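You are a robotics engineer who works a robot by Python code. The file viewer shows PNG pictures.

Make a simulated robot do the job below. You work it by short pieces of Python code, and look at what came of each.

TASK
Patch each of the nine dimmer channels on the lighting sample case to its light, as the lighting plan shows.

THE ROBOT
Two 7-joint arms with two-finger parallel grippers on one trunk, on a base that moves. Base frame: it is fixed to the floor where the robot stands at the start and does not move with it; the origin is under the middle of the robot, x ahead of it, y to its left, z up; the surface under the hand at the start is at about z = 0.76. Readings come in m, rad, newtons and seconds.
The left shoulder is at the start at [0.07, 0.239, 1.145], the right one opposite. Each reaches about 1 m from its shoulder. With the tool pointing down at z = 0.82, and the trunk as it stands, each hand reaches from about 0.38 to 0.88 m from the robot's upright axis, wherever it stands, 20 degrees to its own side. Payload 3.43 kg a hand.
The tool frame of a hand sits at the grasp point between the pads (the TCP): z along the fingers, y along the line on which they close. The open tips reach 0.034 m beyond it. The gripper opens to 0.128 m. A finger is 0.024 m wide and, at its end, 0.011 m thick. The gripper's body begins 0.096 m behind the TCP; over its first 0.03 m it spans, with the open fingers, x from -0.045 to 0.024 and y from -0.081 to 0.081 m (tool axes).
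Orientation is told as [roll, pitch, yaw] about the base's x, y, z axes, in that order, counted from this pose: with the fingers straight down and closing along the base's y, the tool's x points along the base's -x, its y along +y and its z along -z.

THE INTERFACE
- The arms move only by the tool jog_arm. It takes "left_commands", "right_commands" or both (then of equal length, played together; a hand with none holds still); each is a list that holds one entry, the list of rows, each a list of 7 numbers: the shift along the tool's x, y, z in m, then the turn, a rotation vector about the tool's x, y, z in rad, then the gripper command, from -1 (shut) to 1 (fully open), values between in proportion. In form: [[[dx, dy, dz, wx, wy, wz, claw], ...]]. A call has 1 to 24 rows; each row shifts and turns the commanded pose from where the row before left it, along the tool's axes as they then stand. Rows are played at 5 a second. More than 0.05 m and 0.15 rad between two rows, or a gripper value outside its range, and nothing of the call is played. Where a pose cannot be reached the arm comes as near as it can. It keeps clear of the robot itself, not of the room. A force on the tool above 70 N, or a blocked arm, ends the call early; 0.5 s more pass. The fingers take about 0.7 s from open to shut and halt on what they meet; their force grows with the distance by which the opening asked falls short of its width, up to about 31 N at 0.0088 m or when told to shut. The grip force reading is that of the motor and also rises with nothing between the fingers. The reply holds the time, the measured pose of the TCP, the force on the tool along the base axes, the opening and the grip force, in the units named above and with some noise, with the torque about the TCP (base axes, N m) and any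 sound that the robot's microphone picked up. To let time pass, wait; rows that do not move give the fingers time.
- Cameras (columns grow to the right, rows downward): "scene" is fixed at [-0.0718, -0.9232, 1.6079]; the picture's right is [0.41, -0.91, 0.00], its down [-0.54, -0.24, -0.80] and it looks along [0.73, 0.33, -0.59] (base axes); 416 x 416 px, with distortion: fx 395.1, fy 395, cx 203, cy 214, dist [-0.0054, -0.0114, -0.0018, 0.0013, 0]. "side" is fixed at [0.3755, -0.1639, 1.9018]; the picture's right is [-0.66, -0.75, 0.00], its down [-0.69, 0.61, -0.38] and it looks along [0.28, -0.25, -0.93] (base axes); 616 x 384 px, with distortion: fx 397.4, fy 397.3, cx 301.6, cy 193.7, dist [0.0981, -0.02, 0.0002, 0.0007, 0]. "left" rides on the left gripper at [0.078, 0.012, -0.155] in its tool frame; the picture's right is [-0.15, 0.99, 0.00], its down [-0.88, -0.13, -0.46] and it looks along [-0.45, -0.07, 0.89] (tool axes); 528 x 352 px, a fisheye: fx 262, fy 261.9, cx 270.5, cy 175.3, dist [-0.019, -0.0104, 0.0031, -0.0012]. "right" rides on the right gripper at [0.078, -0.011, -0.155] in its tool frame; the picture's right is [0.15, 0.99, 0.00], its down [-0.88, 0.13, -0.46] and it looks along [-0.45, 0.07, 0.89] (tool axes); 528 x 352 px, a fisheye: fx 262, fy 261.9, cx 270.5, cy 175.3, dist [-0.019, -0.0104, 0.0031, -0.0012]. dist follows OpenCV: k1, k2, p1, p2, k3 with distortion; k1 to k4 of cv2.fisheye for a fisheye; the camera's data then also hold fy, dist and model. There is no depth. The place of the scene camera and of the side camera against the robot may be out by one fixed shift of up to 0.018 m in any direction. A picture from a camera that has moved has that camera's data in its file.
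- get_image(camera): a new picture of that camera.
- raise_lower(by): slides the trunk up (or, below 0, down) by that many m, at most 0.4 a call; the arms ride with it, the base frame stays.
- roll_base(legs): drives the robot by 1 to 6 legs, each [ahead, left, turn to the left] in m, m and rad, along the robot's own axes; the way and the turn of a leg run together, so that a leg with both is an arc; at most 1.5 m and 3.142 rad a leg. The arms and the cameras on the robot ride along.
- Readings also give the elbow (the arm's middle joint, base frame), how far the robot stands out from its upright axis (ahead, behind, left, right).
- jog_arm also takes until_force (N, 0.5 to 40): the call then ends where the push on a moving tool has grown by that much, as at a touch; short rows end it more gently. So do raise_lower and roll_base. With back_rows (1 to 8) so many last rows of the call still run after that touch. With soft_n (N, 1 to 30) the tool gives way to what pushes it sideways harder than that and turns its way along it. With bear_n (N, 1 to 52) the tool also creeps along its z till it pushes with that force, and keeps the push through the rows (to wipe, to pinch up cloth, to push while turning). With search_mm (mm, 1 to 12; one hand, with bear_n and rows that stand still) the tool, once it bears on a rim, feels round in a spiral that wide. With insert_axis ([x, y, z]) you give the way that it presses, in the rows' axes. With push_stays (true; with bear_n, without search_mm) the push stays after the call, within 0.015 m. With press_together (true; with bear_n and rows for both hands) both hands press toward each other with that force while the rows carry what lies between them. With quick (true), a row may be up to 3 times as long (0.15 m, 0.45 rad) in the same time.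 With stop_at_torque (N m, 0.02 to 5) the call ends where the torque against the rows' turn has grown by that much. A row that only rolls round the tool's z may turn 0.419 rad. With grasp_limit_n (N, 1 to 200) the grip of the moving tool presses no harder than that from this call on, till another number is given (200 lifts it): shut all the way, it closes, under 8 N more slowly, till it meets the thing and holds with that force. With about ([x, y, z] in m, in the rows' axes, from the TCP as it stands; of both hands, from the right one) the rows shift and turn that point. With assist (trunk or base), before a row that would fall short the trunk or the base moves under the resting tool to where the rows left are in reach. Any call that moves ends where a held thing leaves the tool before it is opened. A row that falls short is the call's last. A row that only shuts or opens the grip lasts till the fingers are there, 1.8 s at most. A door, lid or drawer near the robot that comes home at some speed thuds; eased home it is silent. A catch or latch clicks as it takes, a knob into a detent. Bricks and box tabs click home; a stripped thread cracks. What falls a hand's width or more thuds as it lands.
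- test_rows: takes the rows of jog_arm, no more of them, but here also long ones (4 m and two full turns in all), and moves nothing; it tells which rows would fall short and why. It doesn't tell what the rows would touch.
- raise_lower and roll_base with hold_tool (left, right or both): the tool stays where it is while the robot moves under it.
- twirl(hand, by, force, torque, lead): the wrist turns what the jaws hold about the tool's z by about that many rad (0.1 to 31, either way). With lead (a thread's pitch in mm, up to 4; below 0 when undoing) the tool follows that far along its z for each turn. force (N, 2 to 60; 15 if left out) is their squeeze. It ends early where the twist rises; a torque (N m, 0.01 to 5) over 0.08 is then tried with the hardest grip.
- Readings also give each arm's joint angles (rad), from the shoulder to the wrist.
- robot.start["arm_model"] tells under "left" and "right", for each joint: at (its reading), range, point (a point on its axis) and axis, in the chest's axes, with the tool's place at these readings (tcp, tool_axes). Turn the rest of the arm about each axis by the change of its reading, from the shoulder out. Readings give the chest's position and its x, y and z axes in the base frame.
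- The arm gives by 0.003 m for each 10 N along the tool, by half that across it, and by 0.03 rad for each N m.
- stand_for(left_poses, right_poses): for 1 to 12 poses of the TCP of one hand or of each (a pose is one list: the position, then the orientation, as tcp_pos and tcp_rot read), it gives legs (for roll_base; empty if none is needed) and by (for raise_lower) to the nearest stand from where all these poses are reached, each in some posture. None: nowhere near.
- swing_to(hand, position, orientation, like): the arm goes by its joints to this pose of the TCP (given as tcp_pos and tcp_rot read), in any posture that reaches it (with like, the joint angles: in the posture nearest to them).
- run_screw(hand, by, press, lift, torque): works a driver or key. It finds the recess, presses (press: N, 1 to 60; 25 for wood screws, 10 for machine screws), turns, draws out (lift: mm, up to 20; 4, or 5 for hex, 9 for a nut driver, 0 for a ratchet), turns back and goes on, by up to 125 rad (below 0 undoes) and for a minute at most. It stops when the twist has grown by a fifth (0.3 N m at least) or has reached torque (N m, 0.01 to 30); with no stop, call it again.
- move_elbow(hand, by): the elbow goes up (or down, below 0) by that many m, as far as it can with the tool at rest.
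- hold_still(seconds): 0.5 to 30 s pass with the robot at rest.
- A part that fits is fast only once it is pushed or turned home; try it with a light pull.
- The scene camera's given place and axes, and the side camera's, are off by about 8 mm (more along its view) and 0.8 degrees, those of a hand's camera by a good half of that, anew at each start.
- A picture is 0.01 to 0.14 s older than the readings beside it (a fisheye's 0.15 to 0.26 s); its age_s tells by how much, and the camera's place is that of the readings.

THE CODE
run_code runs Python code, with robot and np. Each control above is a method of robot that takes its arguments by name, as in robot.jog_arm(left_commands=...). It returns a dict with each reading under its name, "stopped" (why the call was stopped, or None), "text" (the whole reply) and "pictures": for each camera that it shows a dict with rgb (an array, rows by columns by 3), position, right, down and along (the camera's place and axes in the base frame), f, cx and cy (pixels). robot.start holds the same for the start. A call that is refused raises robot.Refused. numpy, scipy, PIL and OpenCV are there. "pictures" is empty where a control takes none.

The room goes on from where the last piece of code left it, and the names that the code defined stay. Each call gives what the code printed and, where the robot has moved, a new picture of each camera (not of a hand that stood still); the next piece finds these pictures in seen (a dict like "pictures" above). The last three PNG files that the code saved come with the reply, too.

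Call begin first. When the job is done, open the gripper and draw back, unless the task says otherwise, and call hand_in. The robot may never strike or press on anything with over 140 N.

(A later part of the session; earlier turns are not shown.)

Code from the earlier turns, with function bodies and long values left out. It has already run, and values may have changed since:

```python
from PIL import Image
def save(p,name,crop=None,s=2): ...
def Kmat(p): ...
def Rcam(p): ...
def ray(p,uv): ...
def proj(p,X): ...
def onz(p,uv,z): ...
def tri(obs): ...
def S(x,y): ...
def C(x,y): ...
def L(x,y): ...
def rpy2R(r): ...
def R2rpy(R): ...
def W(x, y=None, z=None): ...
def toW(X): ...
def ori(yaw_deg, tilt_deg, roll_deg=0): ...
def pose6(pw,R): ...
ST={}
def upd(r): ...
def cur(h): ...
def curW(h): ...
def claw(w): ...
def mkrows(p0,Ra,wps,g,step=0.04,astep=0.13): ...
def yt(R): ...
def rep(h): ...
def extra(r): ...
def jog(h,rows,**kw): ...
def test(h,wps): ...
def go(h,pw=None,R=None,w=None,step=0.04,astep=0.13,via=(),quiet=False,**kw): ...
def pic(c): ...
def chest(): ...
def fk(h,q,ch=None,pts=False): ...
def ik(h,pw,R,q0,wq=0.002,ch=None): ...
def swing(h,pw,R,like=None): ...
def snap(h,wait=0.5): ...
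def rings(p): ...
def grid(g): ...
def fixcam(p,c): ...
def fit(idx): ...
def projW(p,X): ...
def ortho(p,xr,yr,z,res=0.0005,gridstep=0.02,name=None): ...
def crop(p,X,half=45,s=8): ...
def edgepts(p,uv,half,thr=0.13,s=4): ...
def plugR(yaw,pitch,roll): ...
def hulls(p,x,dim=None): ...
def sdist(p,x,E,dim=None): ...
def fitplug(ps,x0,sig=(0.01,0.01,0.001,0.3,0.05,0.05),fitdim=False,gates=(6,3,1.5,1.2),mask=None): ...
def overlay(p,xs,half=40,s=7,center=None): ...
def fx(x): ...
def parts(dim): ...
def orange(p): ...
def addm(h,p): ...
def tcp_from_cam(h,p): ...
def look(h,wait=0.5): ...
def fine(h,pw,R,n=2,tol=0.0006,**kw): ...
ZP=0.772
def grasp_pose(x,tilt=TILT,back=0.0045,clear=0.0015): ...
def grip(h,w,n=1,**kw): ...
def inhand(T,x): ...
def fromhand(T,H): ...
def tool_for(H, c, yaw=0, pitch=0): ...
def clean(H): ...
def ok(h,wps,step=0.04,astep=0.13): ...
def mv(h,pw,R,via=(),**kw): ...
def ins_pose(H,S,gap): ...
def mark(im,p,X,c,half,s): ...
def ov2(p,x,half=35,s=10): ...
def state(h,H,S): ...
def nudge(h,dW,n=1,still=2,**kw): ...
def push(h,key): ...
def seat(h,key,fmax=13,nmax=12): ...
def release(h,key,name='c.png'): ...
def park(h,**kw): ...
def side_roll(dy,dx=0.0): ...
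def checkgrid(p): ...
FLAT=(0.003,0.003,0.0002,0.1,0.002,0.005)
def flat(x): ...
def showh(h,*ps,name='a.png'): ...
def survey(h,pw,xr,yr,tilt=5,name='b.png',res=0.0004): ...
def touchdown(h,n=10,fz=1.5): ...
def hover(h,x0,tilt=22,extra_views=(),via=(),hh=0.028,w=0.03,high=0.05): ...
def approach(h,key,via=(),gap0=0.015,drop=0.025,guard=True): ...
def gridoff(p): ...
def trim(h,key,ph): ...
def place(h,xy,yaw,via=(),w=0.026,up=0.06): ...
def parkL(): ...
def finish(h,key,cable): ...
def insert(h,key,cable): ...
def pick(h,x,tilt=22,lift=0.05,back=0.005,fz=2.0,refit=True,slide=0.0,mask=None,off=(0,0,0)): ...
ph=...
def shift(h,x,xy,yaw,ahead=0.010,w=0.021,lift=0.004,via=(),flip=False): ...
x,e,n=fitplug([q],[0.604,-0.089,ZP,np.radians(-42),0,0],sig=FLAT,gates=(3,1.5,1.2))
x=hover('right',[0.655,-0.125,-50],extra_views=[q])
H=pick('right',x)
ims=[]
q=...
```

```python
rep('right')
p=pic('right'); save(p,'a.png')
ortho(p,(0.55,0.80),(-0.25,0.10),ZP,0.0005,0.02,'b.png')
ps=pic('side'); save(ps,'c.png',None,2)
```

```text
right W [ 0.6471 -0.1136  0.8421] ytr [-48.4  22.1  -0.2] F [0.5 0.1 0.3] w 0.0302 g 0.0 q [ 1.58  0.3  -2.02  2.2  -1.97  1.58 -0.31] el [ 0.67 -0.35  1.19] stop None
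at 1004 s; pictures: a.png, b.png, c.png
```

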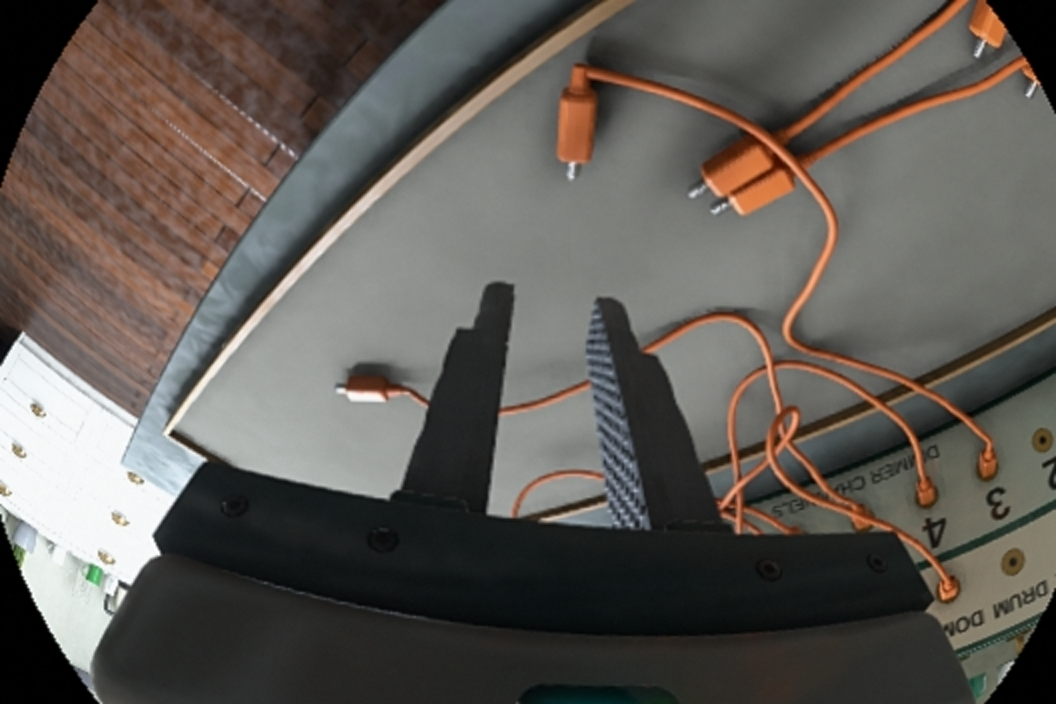

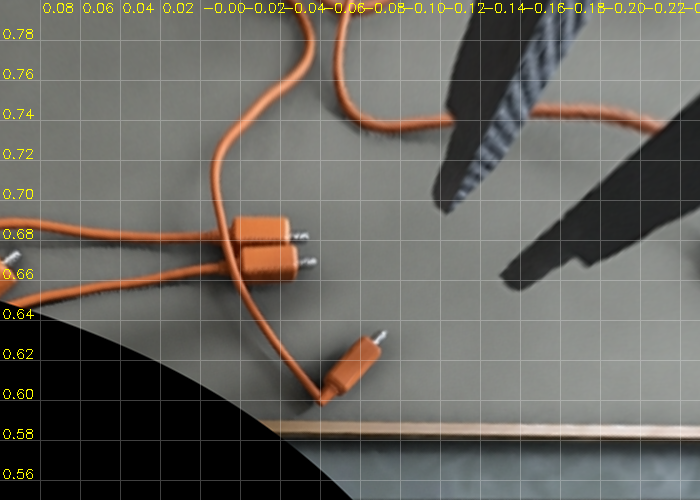

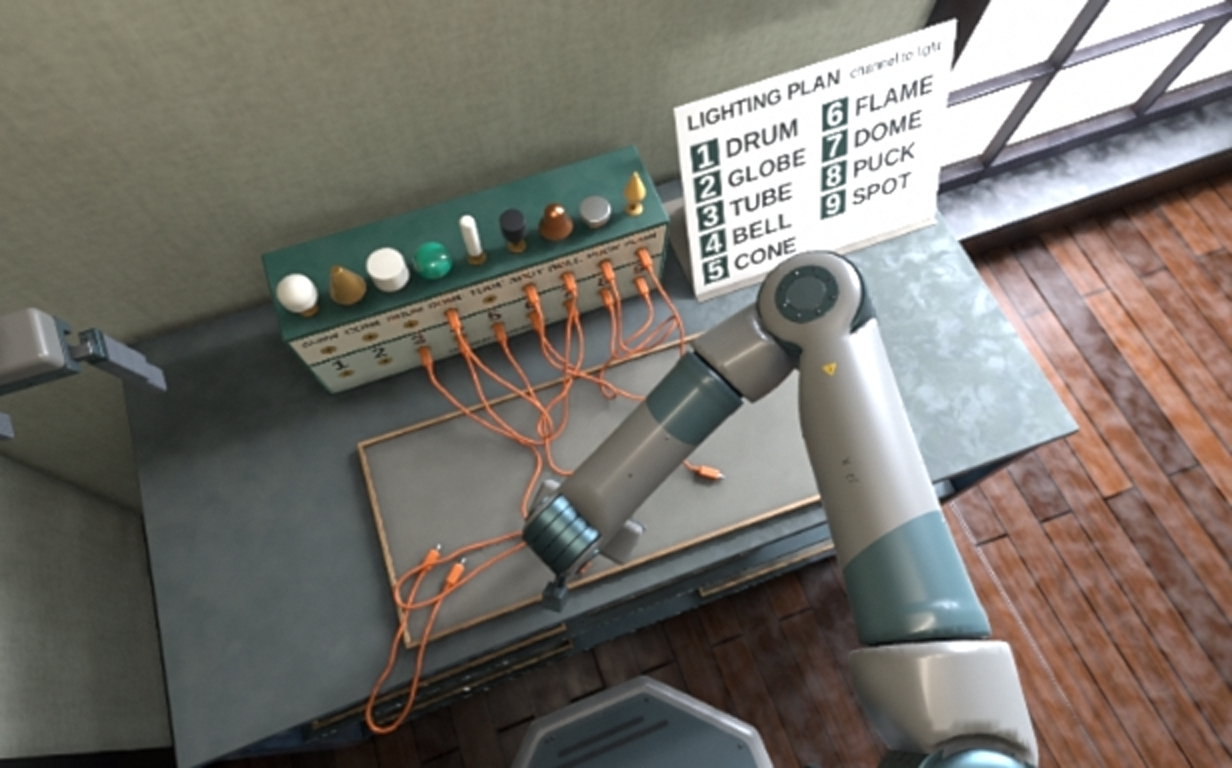

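```python
x,e,n=fitplug([p],[0.617,-0.077,ZP,np.radians(-45),0,0],sig=FLAT,gates=(8,5,3,1.5,1.2)); print(fx(x),e,n)
via=[(np.array([0.64,-0.11,0.835]),ori(-55,0)),(np.array([0.70,-0.20,0.835]),ori(-80,0)),(np.array([0.675,-0.185,0.825]),ori(-80,0))]
shift('right',x,(0.655,-0.16),-80,lift=0.02,via=via)
robot.hold_still(seconds=3)
p=look('right'); rep('right'); save(p,'a.png')
ortho(p,(0.55,0.80),(-0.30,0.05),ZP,0.0005,0.02,'b.png')
```

```text
[ 0.6156 -0.0749  0.7751] ypr [-43.4   0.   -2.9] 0.42275338444703425 [219]
[ 0.6166 -0.0747  0.7751] ypr [-47.6   0.   -2.9] 0.38 [31]
  >> stopped in row 5 (right hand): the force on the tool changed by as much as was asked; the commanded pose now lies on the row's line, as far along as the tool got
right W [ 0.6238 -0.0805  0.8135] ytr [-43.1  -0.2  -0.1] F [-0.8 -0.2  2. ] w 0.021 g 0.2 q [ 1.47  0.45 -1.91  2.15 -1.87  1.3  -0.61] el [ 0.66 -0.41  1.15] stop None
right W [ 0.6239 -0.0807  0.8135] ytr [-43.3  -0.1   0.3] F [-0.1 -0.6  3.3] w 0.0 g 23.4 q [ 1.47  0.45 -1.91  2.15 -1.88  1.3  -0.61] el [ 0.66 -0.4   1.15] stop None
Traceback (most recent call last):
  File "code95", line 3, in <module>
    shift('right',x,(0.655,-0.16),-80,lift=0.02,via=via)
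    ~~~~~^^^^^^^^^^^^^^^^^^^^^^^^^^^^^^^^^^^^^^^^^^^^^^^
  File "code90", line 7, in shift
    grip(h,0); rep(h); assert ST[h+'_gripper_width']>0.009
                              ^^^^^^^^^^^^^^^^^^^^^^^^^^^^
AssertionError
at 1009 s; pictures: scene, right, side
```

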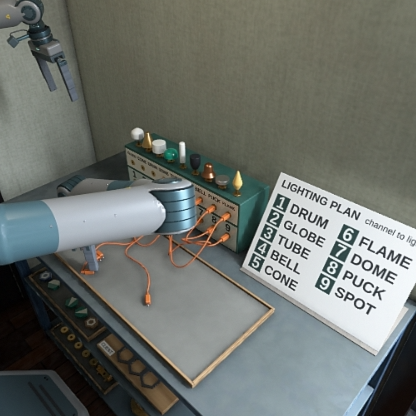

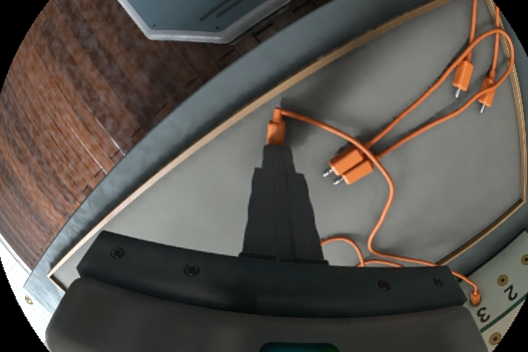

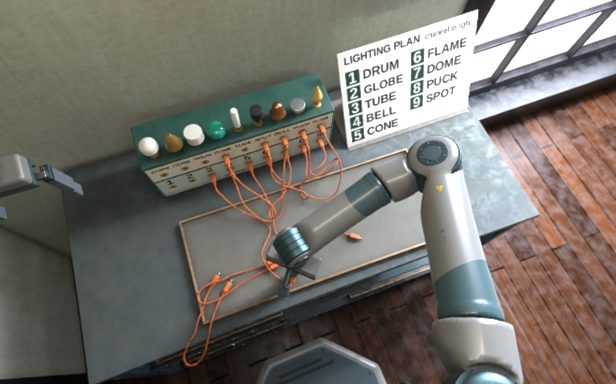

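```python
print(ZP,FLAT)
nudge('right',[0,0,0.01],n=2,still=1)
grip('right',0.03)
p=look('right'); rep('right'); save(p,'a.png',(180,60,400,220),4)
x2,e,n=fitplug([p],x,sig=FLAT,gates=(8,5,3,1.5,1.2)); print(fx(x2),e,n)
Image.fromarray(overlay(p,x2,50,8)).save('b.png')
```

```text
0.772 (0.003, 0.003, 0.0002, 0.1, 0.002, 0.005)
right W [ 0.6242 -0.0806  0.8247] ytr [-43.2  -0.1   0.3] F [0.6 0.1 0.2] w 0.0301 g 0.0 q [ 1.48  0.45 -1.9   2.16 -1.86  1.31 -0.61] el [ 0.65 -0.41  1.15] stop None
[ 0.611  -0.0721  0.7751] ypr [-40.8   0.   -3. ] 0.30961460255913414 [207]
at 1011 s; pictures: scene, right, side, a.png, b.png
```

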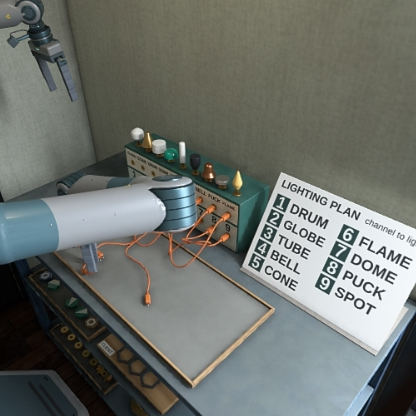

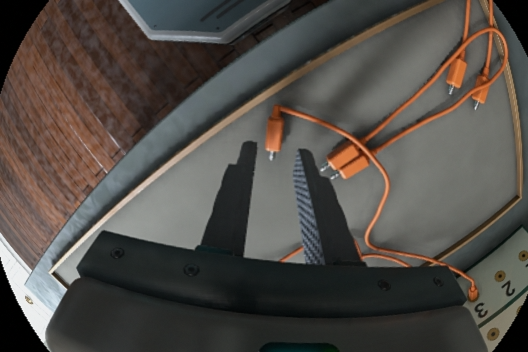

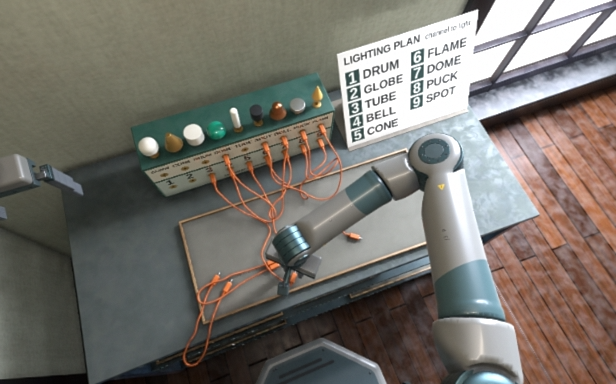

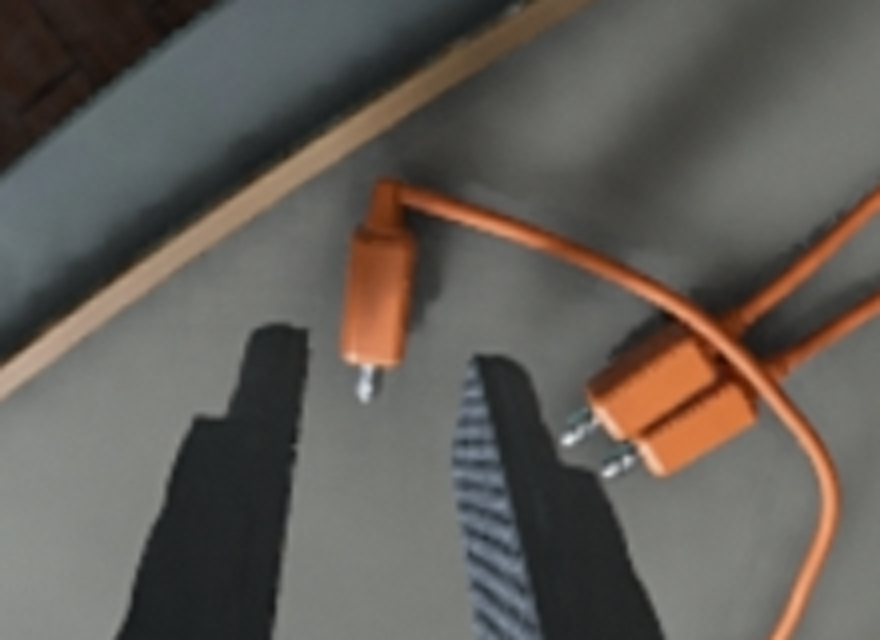

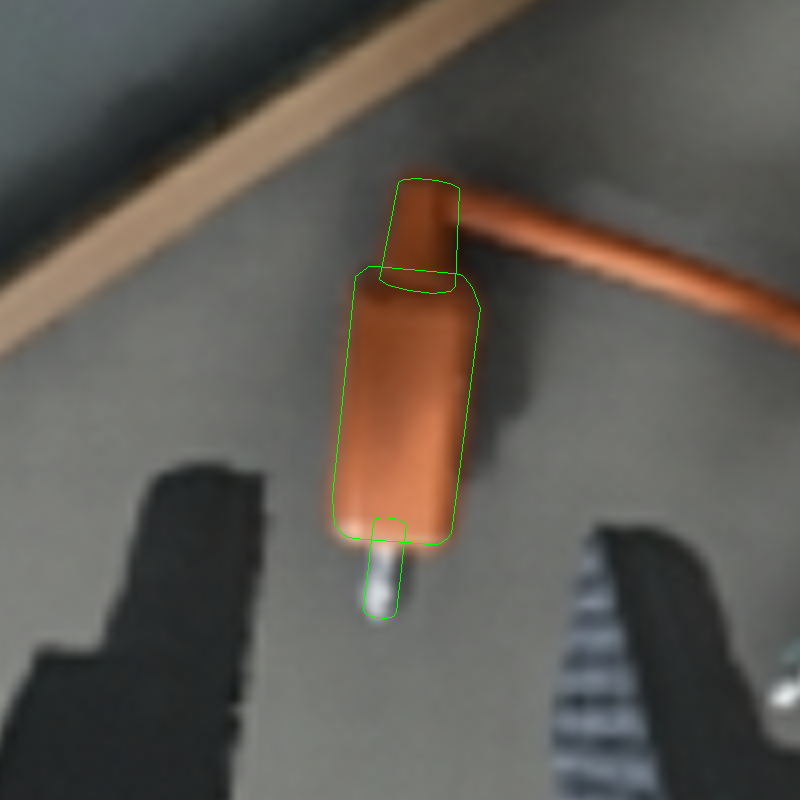

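```python
p1=p
mv('right',np.array([0.64,-0.10,0.86]),ori(-110,0),via=[(curW('right')+[0,0,0.04],ori(-43,0))],quiet=True); p2=look('right'); rep('right')
mv('right',np.array([0.66,-0.08,0.85]),ori(0,0),quiet=True); p3=look('right'); rep('right')
x3,e,n=fitplug([p1,p2,p3],x2,sig=(0.01,0.01,0.01,0.3,0.5,0.8),gates=(10,6,4,3,1.5,1.2)); print(fx(x3),e,n)
Image.fromarray(np.hstack([overlay(q,x3,40,6) for q in (p1,p2,p3)])).save('b.png')
```

```text
right W [ 0.6416 -0.1001  0.8589] ytr [-110.1    0.    -0.2] F [-0.1 -0.  -0.3] w 0.0301 g 0.1 q [ 1.49  0.52 -1.79  2.17 -1.77  1.4   0.47] el [ 0.64 -0.43  1.16] stop None
right W [ 0.6589 -0.0815  0.8509] ytr [ 0.2 -0.2  0. ] F [ 0.3  0.8 -0.2] w 0.0301 g 0.0 q [ 1.57  0.45 -1.9   2.08 -1.74  1.29 -1.47] el [ 0.66 -0.41  1.18] stop None
[ 0.6117 -0.0727  0.7723] ypr [-40.7   1.8  -4.8] 0.5055495315133692 [208, 163, 148]
at 1018 s; pictures: scene, right, side, b.png
```

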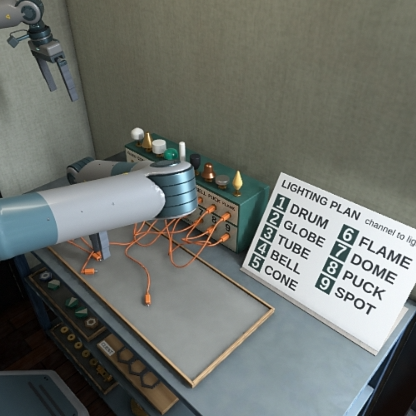

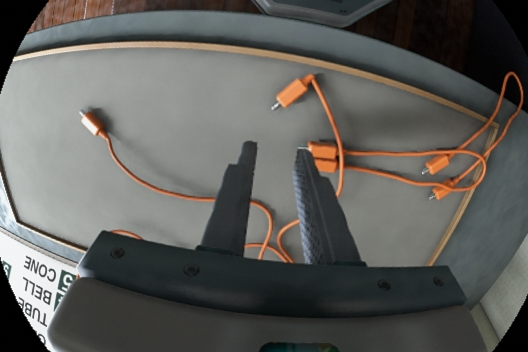

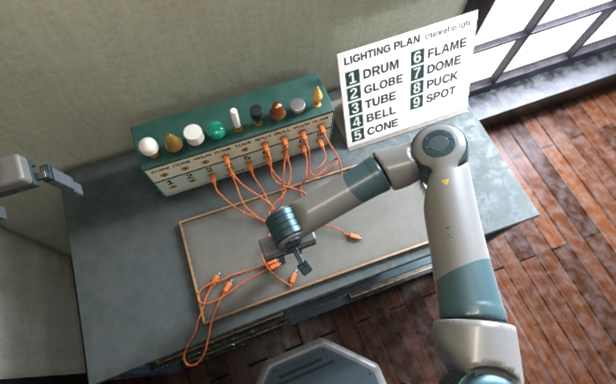

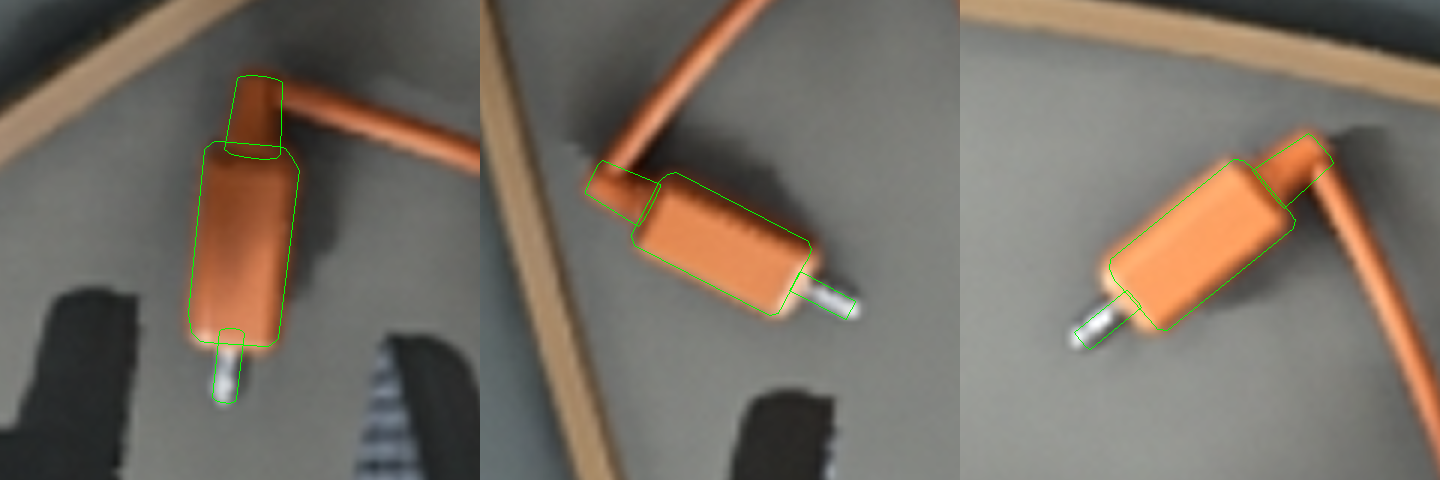

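```python
x=flat(x3); f=np.array([np.cos(x[3]),np.sin(x[3]),0]); R=ori(np.degrees(x[3]),0); c=np.array([x[0],x[1],0.8035])+f*0.008
mv('right',c+[0,0,0.016],R,via=[(c+[0,0,0.05],R)],w=0.025,quiet=True); pa=look('right'); rep('right')
xa,e,n=fitplug([pa],x,sig=FLAT,gates=(3,1.5,1.2)); print(fx(xa),e,n)
go('right',c,R,step=0.004,until_force=3.5,quiet=True); touchdown('right',5); pb=look('right'); rep('right')
Image.fromarray(np.hstack([overlay(q,x,40,6) for q in (pa,pb)])).save('b.png')
```

```text
right W [ 0.6186 -0.074   0.8174] ytr [-40.8   0.2  -0. ] F [-0.3 -1.1  0.4] w 0.0251 g 0.0 q [ 1.46  0.43 -1.9   2.16 -1.88  1.32 -0.63] el [ 0.66 -0.4   1.15] stop None
[ 0.6122 -0.0724  0.772 ] ypr [-40.5   0.   -0.4] 0.44840004985690274 [209]
right W [ 0.6167 -0.0813  0.8013] ytr [-40.9   0.   -0.1] F [-0.6 -0.4  2.2] w 0.0253 g 0.4 q [ 1.43  0.44 -1.92  2.15 -1.92  1.31 -0.64] el [ 0.65 -0.4   1.14] stop None
right W [ 0.6157 -0.0801  0.8008] ytr [-40.9   0.1   0. ] F [-1.   0.1  2.3] w 0.0253 g 0.0 q [ 1.43  0.44 -1.92  2.15 -1.92  1.31 -0.64] el [ 0.65 -0.4   1.14] stop None
at 1026 s; pictures: scene, right, side, b.png
```

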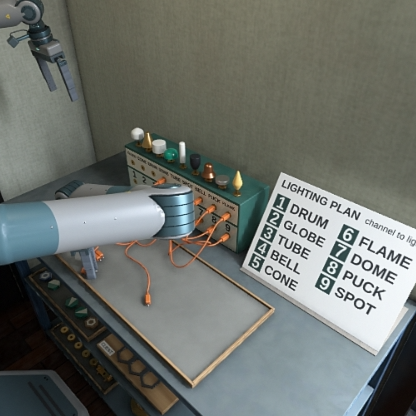

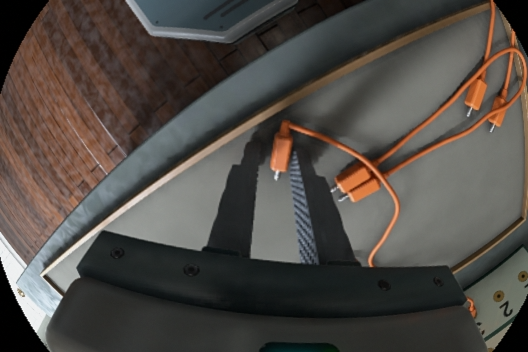

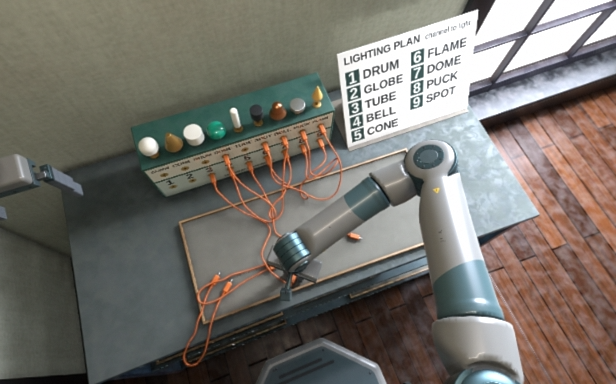

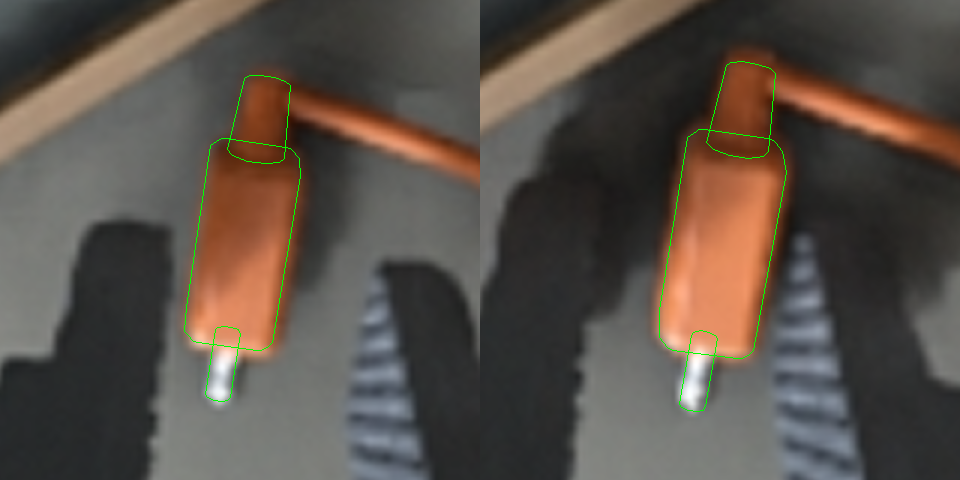

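```python
h='right'
grip(h,0); rep(h); assert ST[h+'_gripper_width']>0.009
z=curW(h)[2]
via=[(curW(h)+[0,0,0.02],R),(np.array([0.64,-0.11,0.835]),ori(-55,0)),(np.array([0.70,-0.20,0.835]),ori(-80,0))]
mv(h,np.array([0.665,-0.175,z+0.006]),ori(-80,0),via=via,step=0.015,astep=0.1,until_force=4.5,quiet=True)
touchdown(h,8); grip(h,0.028); go(h,curW(h)+[0,0,0.05],step=0.015,quiet=True)
p0=look(h)
robot.hold_still(seconds=4)
p=look('right'); rep('right'); save(p,'a.png')
ortho(p0,(0.55,0.80),(-0.30,0.05),ZP,0.0005,0.02,'b.png')
ortho(p,(0.55,0.80),(-0.30,0.05),ZP,0.0005,0.02,'c.png')
```

```text
right W [ 0.6172 -0.0813  0.8013] ytr [-40.9  -0.1  -0.2] F [ 0.3 -0.2  2.5] w 0.0119 g 31.4 q [ 1.43  0.44 -1.92  2.15 -1.92  1.31 -0.64] el [ 0.65 -0.4   1.14] stop None
right W [ 0.6649 -0.1749  0.8009] ytr [-79.9  -0.2   0.2] F [ 0.4 -0.1  2.9] w 0.0119 g 31.0 q [ 1.4   0.69 -1.86  2.1  -1.9   1.3  -0.25] el [ 0.6  -0.5   1.14] stop None
right W [ 0.6654 -0.1745  0.8514] ytr [-80.   -0.2   0.2] F [-0.2  0.2 -0.3] w 0.028 g 0.0 q [ 1.48  0.7  -1.82  2.15 -1.8   1.35 -0.25] el [ 0.6  -0.5   1.17] stop None
at 1047 s; pictures: scene, right, side, a.png, b.png, c.png
```

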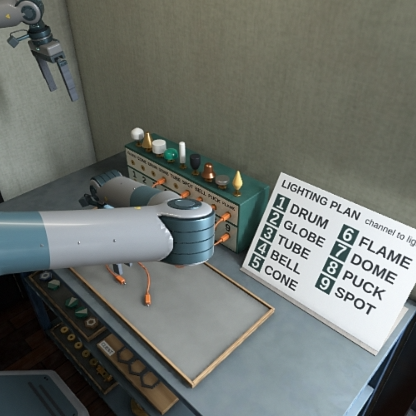

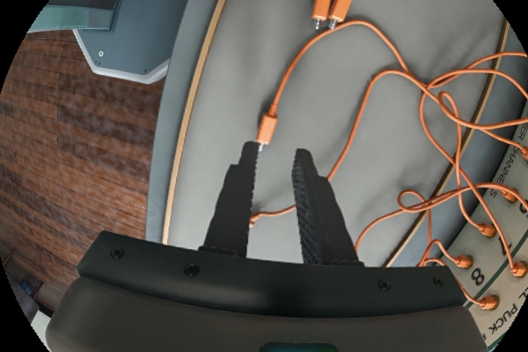

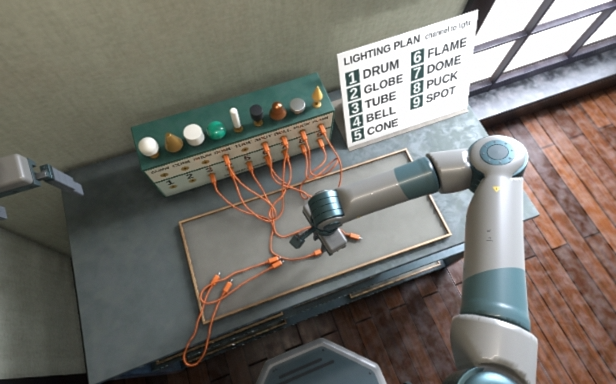

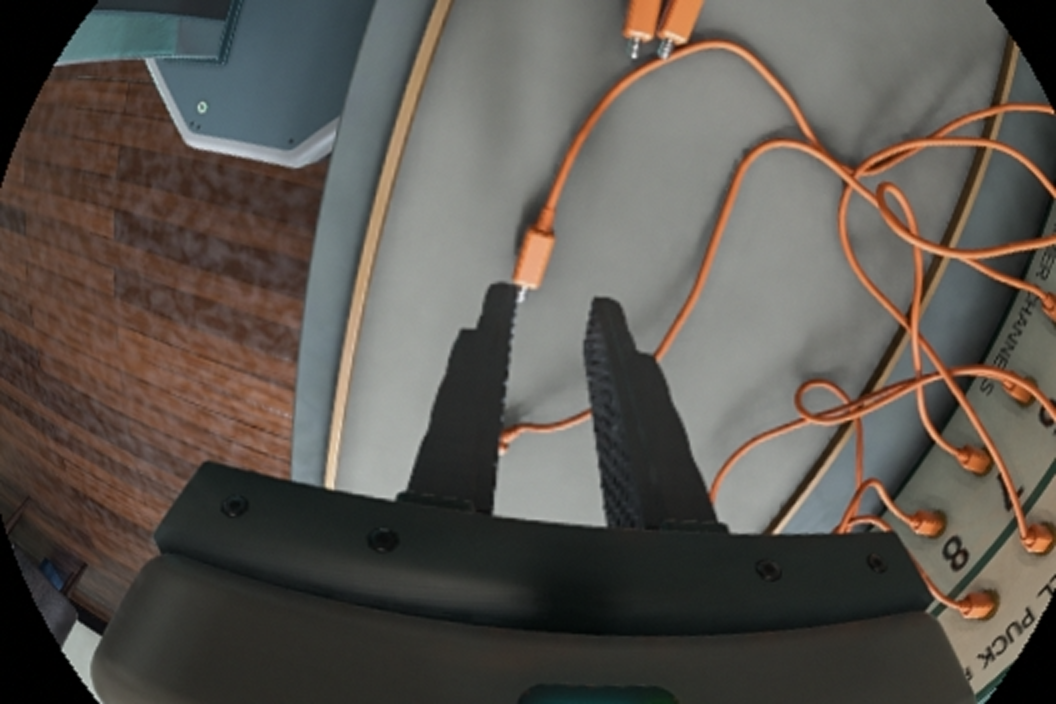

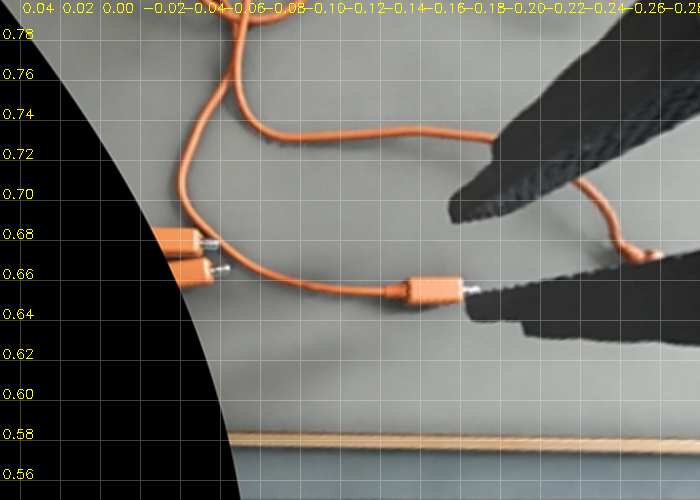

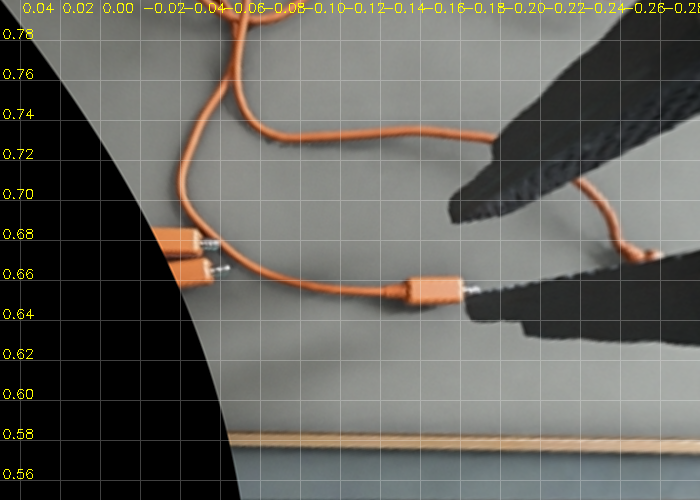

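```python
q1=p
save(p,'a.png',(350,40,528,200),6)
q2=survey('right',np.array([0.80,-0.10,0.96]),(0.66,0.98),(-0.25,0.12),tilt=5)
save(q2,'c.png')
```

```text
right W [ 0.7992 -0.0996  0.961 ] ytr [0.4 5.3 0. ] F [ 0.9 -0.2  0.2] w 0.1278 g 0.1 q [ 1.66  0.48 -1.7   1.78 -1.61  1.44 -1.83] el [ 0.65 -0.41  1.23] stop None
at 1051 s; pictures: scene, right, side, a.png, b.png, c.png
```

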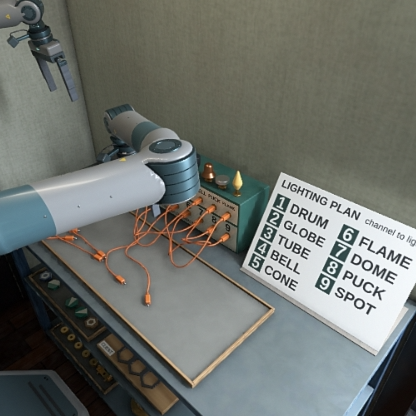

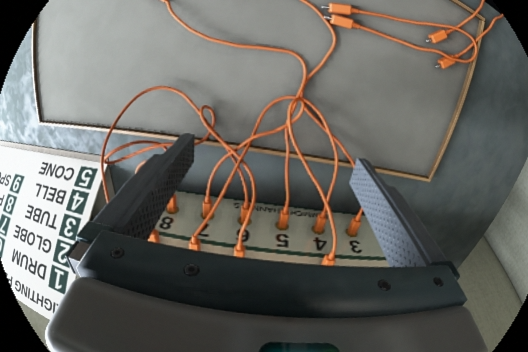

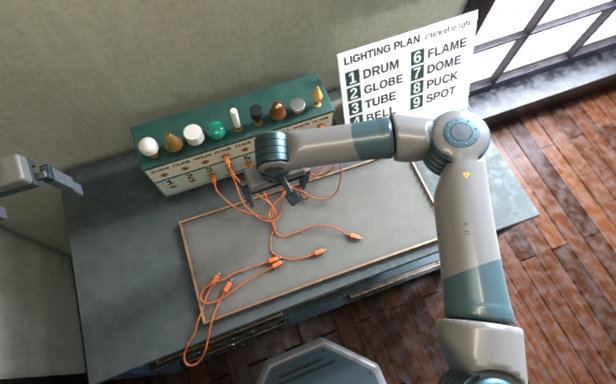

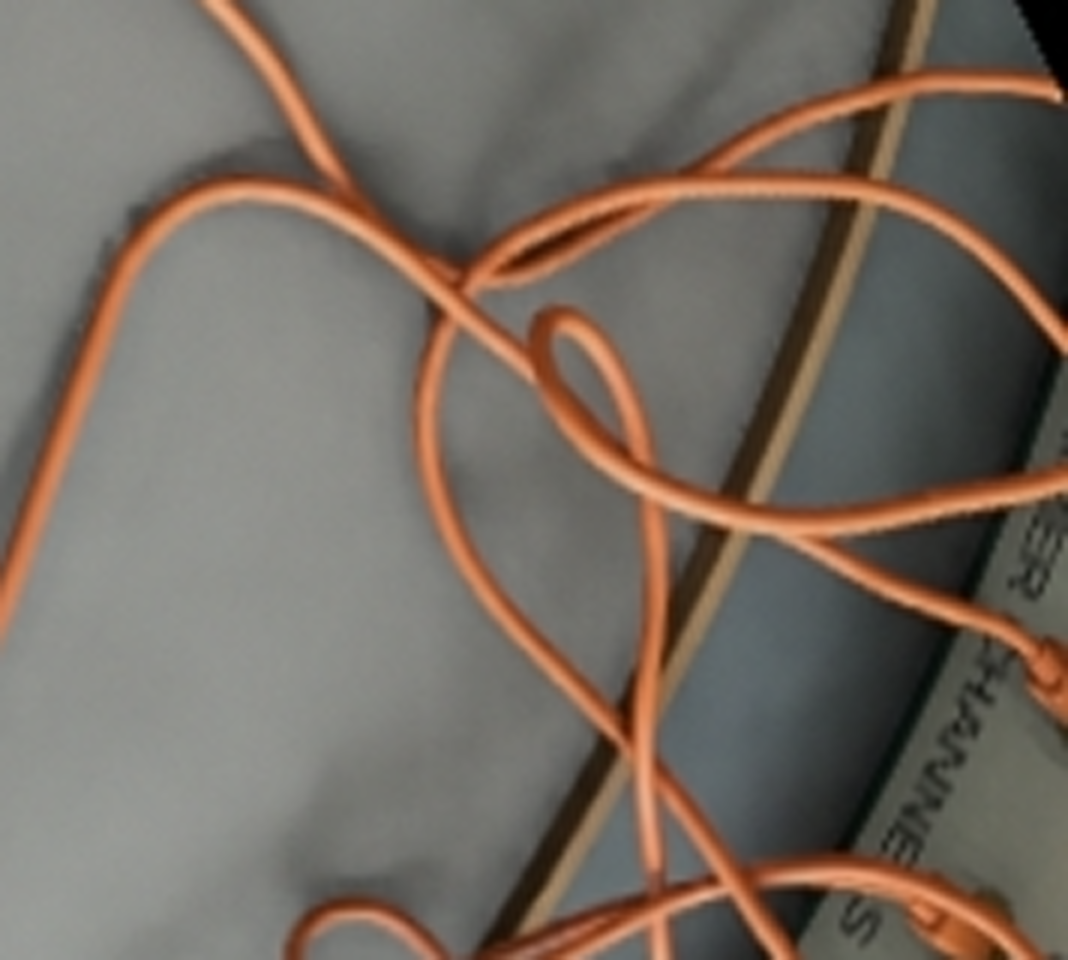

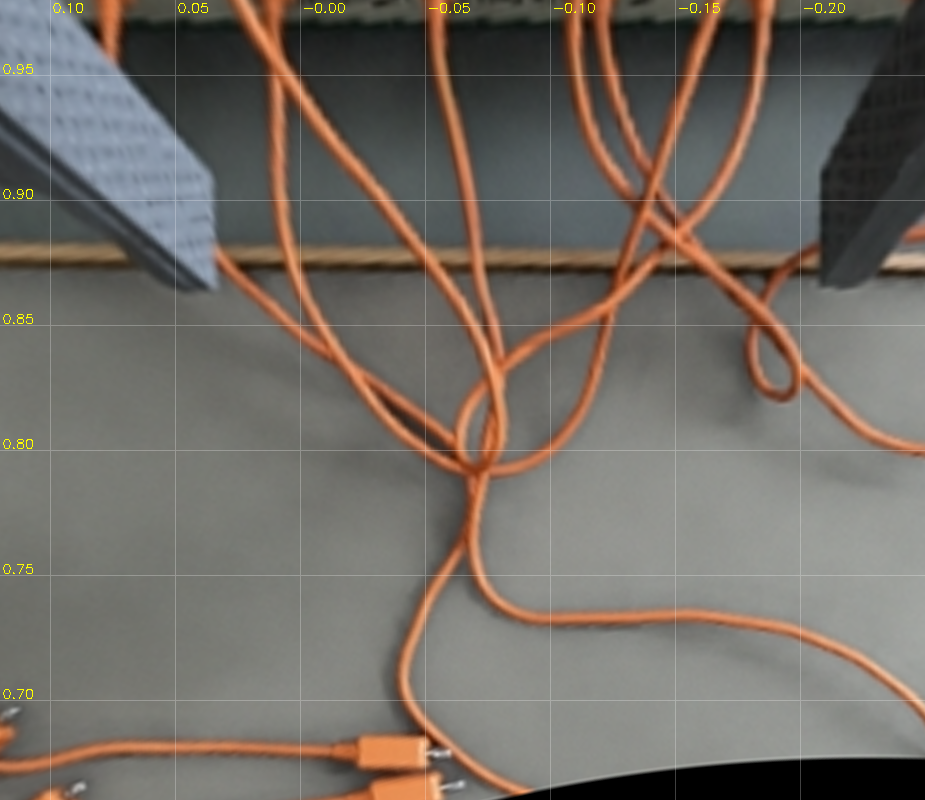

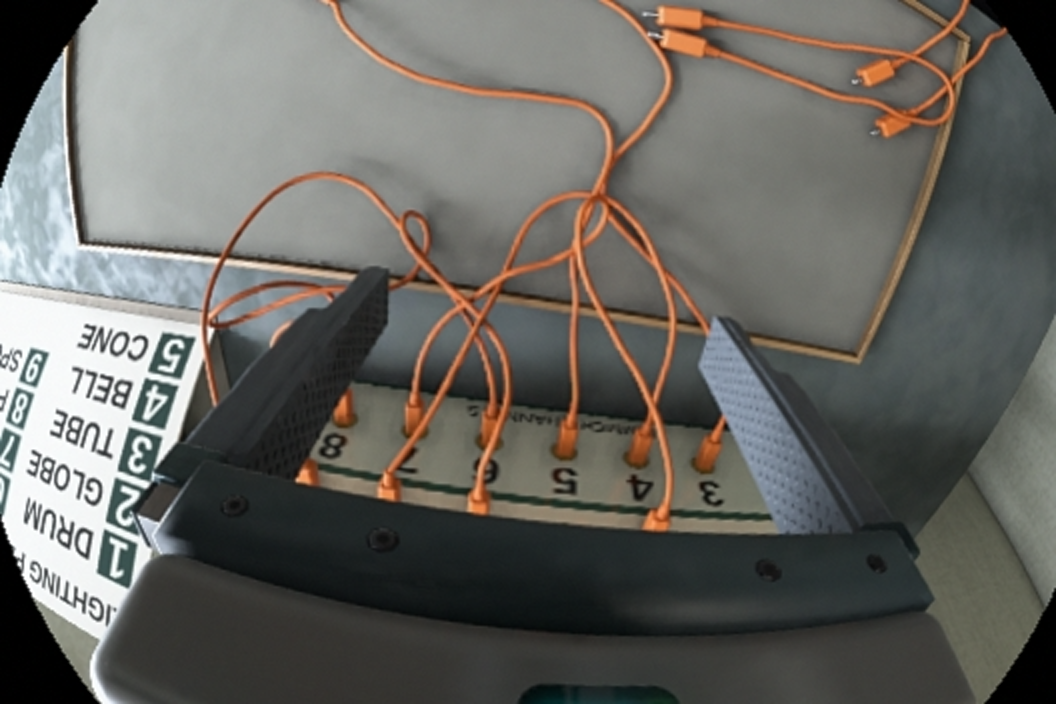

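```python
x=hover('right',[0.655,-0.168,-90],extra_views=[q1],w=0.03,via=[(np.array([0.70,-0.12,0.95]),ori(-45,10))])
```

```text
right W [ 0.6543 -0.1521  0.8304] ytr [-90.2  22.1  -0.3] F [-0.3  0.4  0.4] w 0.0302 g 0.1 q [ 1.48  0.4  -1.91  2.04 -1.77  1.66  0.13] el [ 0.66 -0.38  1.16] stop None
rear view [ 0.6554 -0.1656  0.772 ] ypr [-89.5  -0.   -0. ] 0.47 [136]
all views [ 0.655  -0.1647  0.7718] ypr [-89.   -4.5  -5. ] 0.54 [124, 177]
at 1055 s; pictures: scene, right, side, a.png
```

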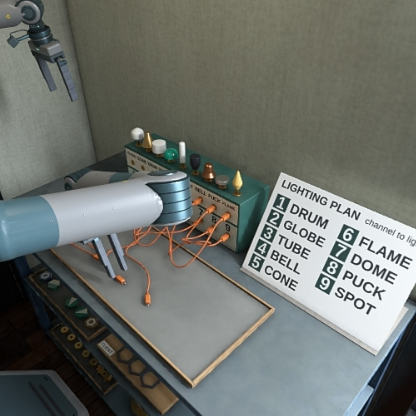

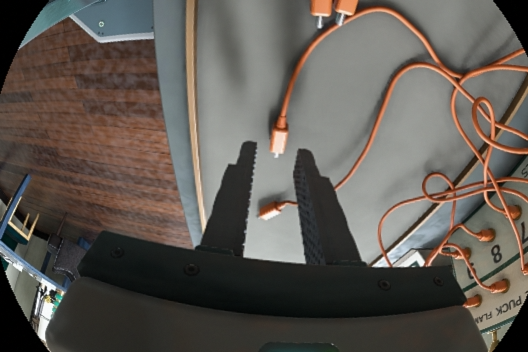

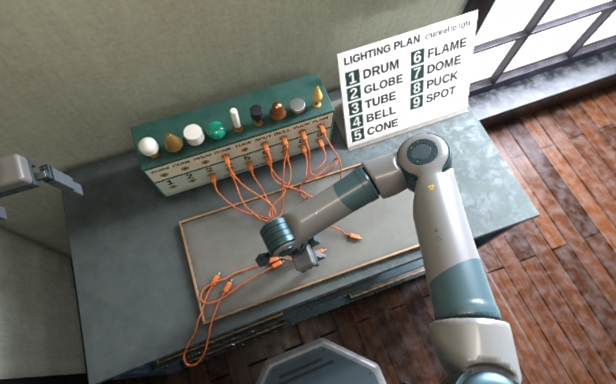

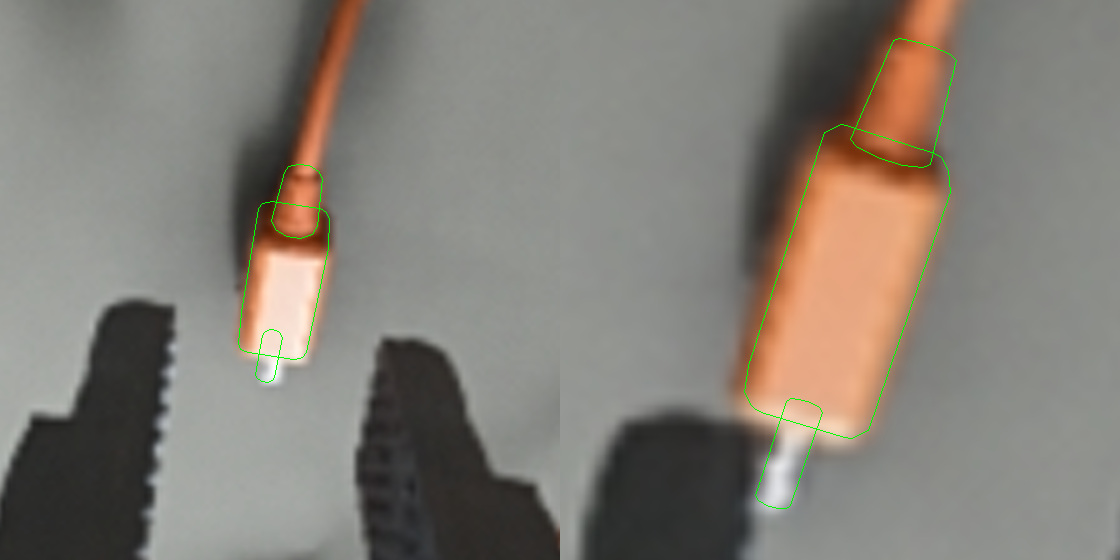

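```python
H=pick('right',x)
```

```text
right W [ 0.6549 -0.1504  0.8028] ytr [-89.7  22.3  -0.3] F [-0.3 -1.1  3. ] w 0.03 g 0.0 q [ 1.44  0.39 -1.93  2.   -1.82  1.64  0.12] el [ 0.66 -0.38  1.13] stop None
  steps 4 z over nominal mm 0.8
  low view [ 0.6547 -0.166   0.7728] ypr [-89.6  -0.   -0. ] 0.48 [126]
  in hand [-0.003  -0.0001  0.0337]
right W [ 0.656  -0.1509  0.8023] ytr [-89.6  22.1   0.1] F [1.1 1.2 2.7] w 0.0117 g 30.7 q [ 1.44  0.39 -1.93  2.01 -1.83  1.64  0.12] el [ 0.66 -0.38  1.14] stop None
right W [ 0.6554 -0.15    0.8529] ytr [-89.7  22.2  -0.1] F [-0.4  0.5 -0.2] w 0.0117 g 30.7 q [ 1.51  0.4  -1.88  2.06 -1.74  1.69  0.13] el [ 0.66 -0.39  1.17] stop None
at 1064 s; pictures: scene, right, side, b.png
```

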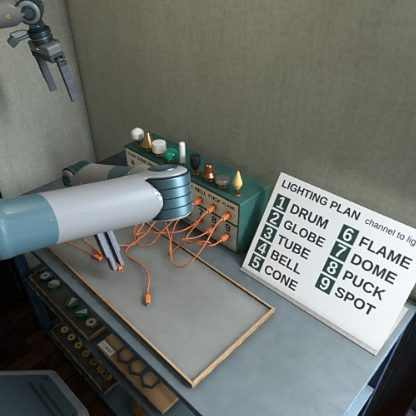

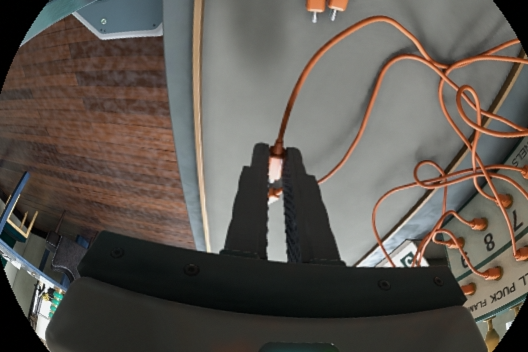

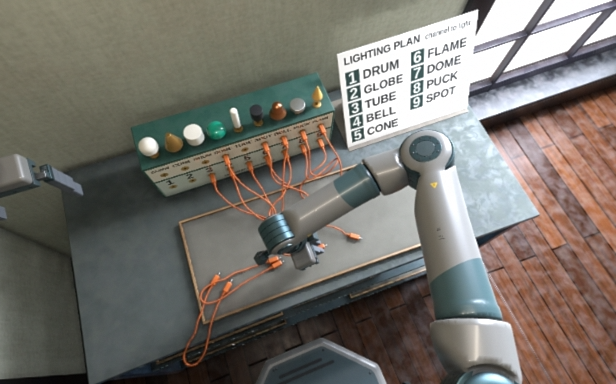

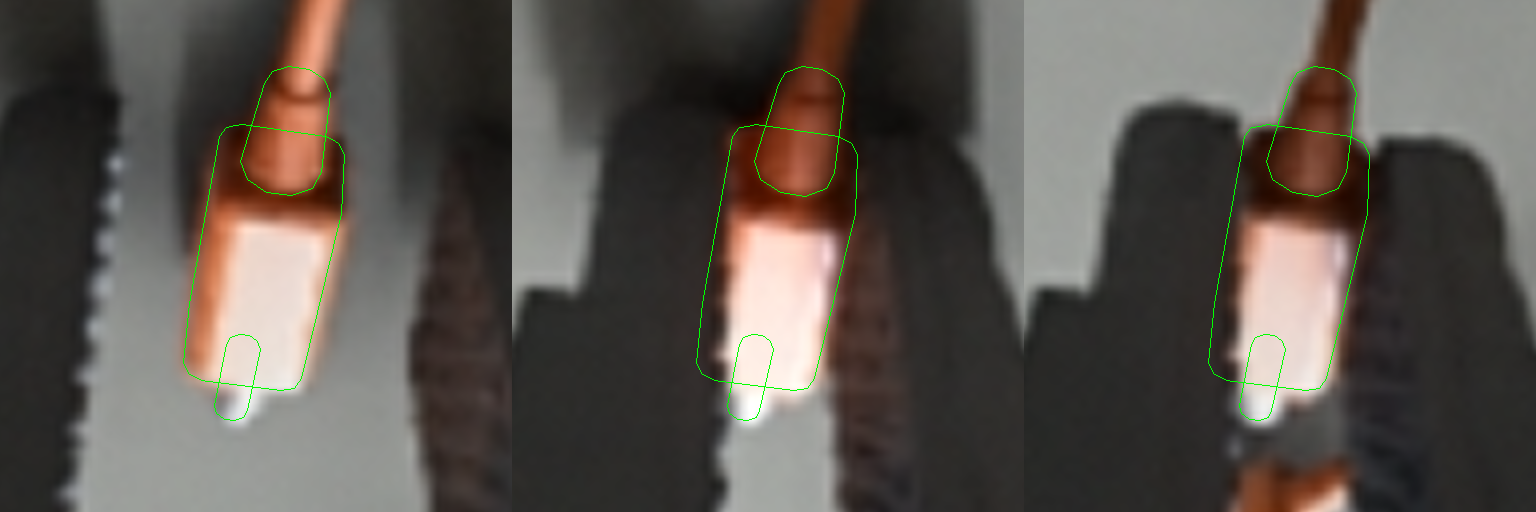

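```python
pw,R=tool_for(H,[0.69,0.09,0.89],-70)
mv('right',pw,R,via=[tool_for(H,[0.65,-0.13,0.85],-90),tool_for(H,[0.635,-0.05,0.87],-90),tool_for(H,[0.64,0.03,0.885],-85)],step=0.02,astep=0.1,until_force=4.5,quiet=True)
ph=look('right'); rep('right'); save(ph,'a.png'); ps=pic('side'); save(ps,'c.png',(140,120,400,380),4)
```

```text
right W [0.6839 0.1042 0.9181] ytr [-69.6  22.2  -0.2] F [ 0.8 -0.1  0.4] w 0.0117 g 30.3 q [ 1.62 -0.17 -1.8   1.57 -1.6   1.72 -0.18] el [ 0.67 -0.14  1.22] stop None
at 1077 s; pictures: scene, right, side, a.png, c.png
```

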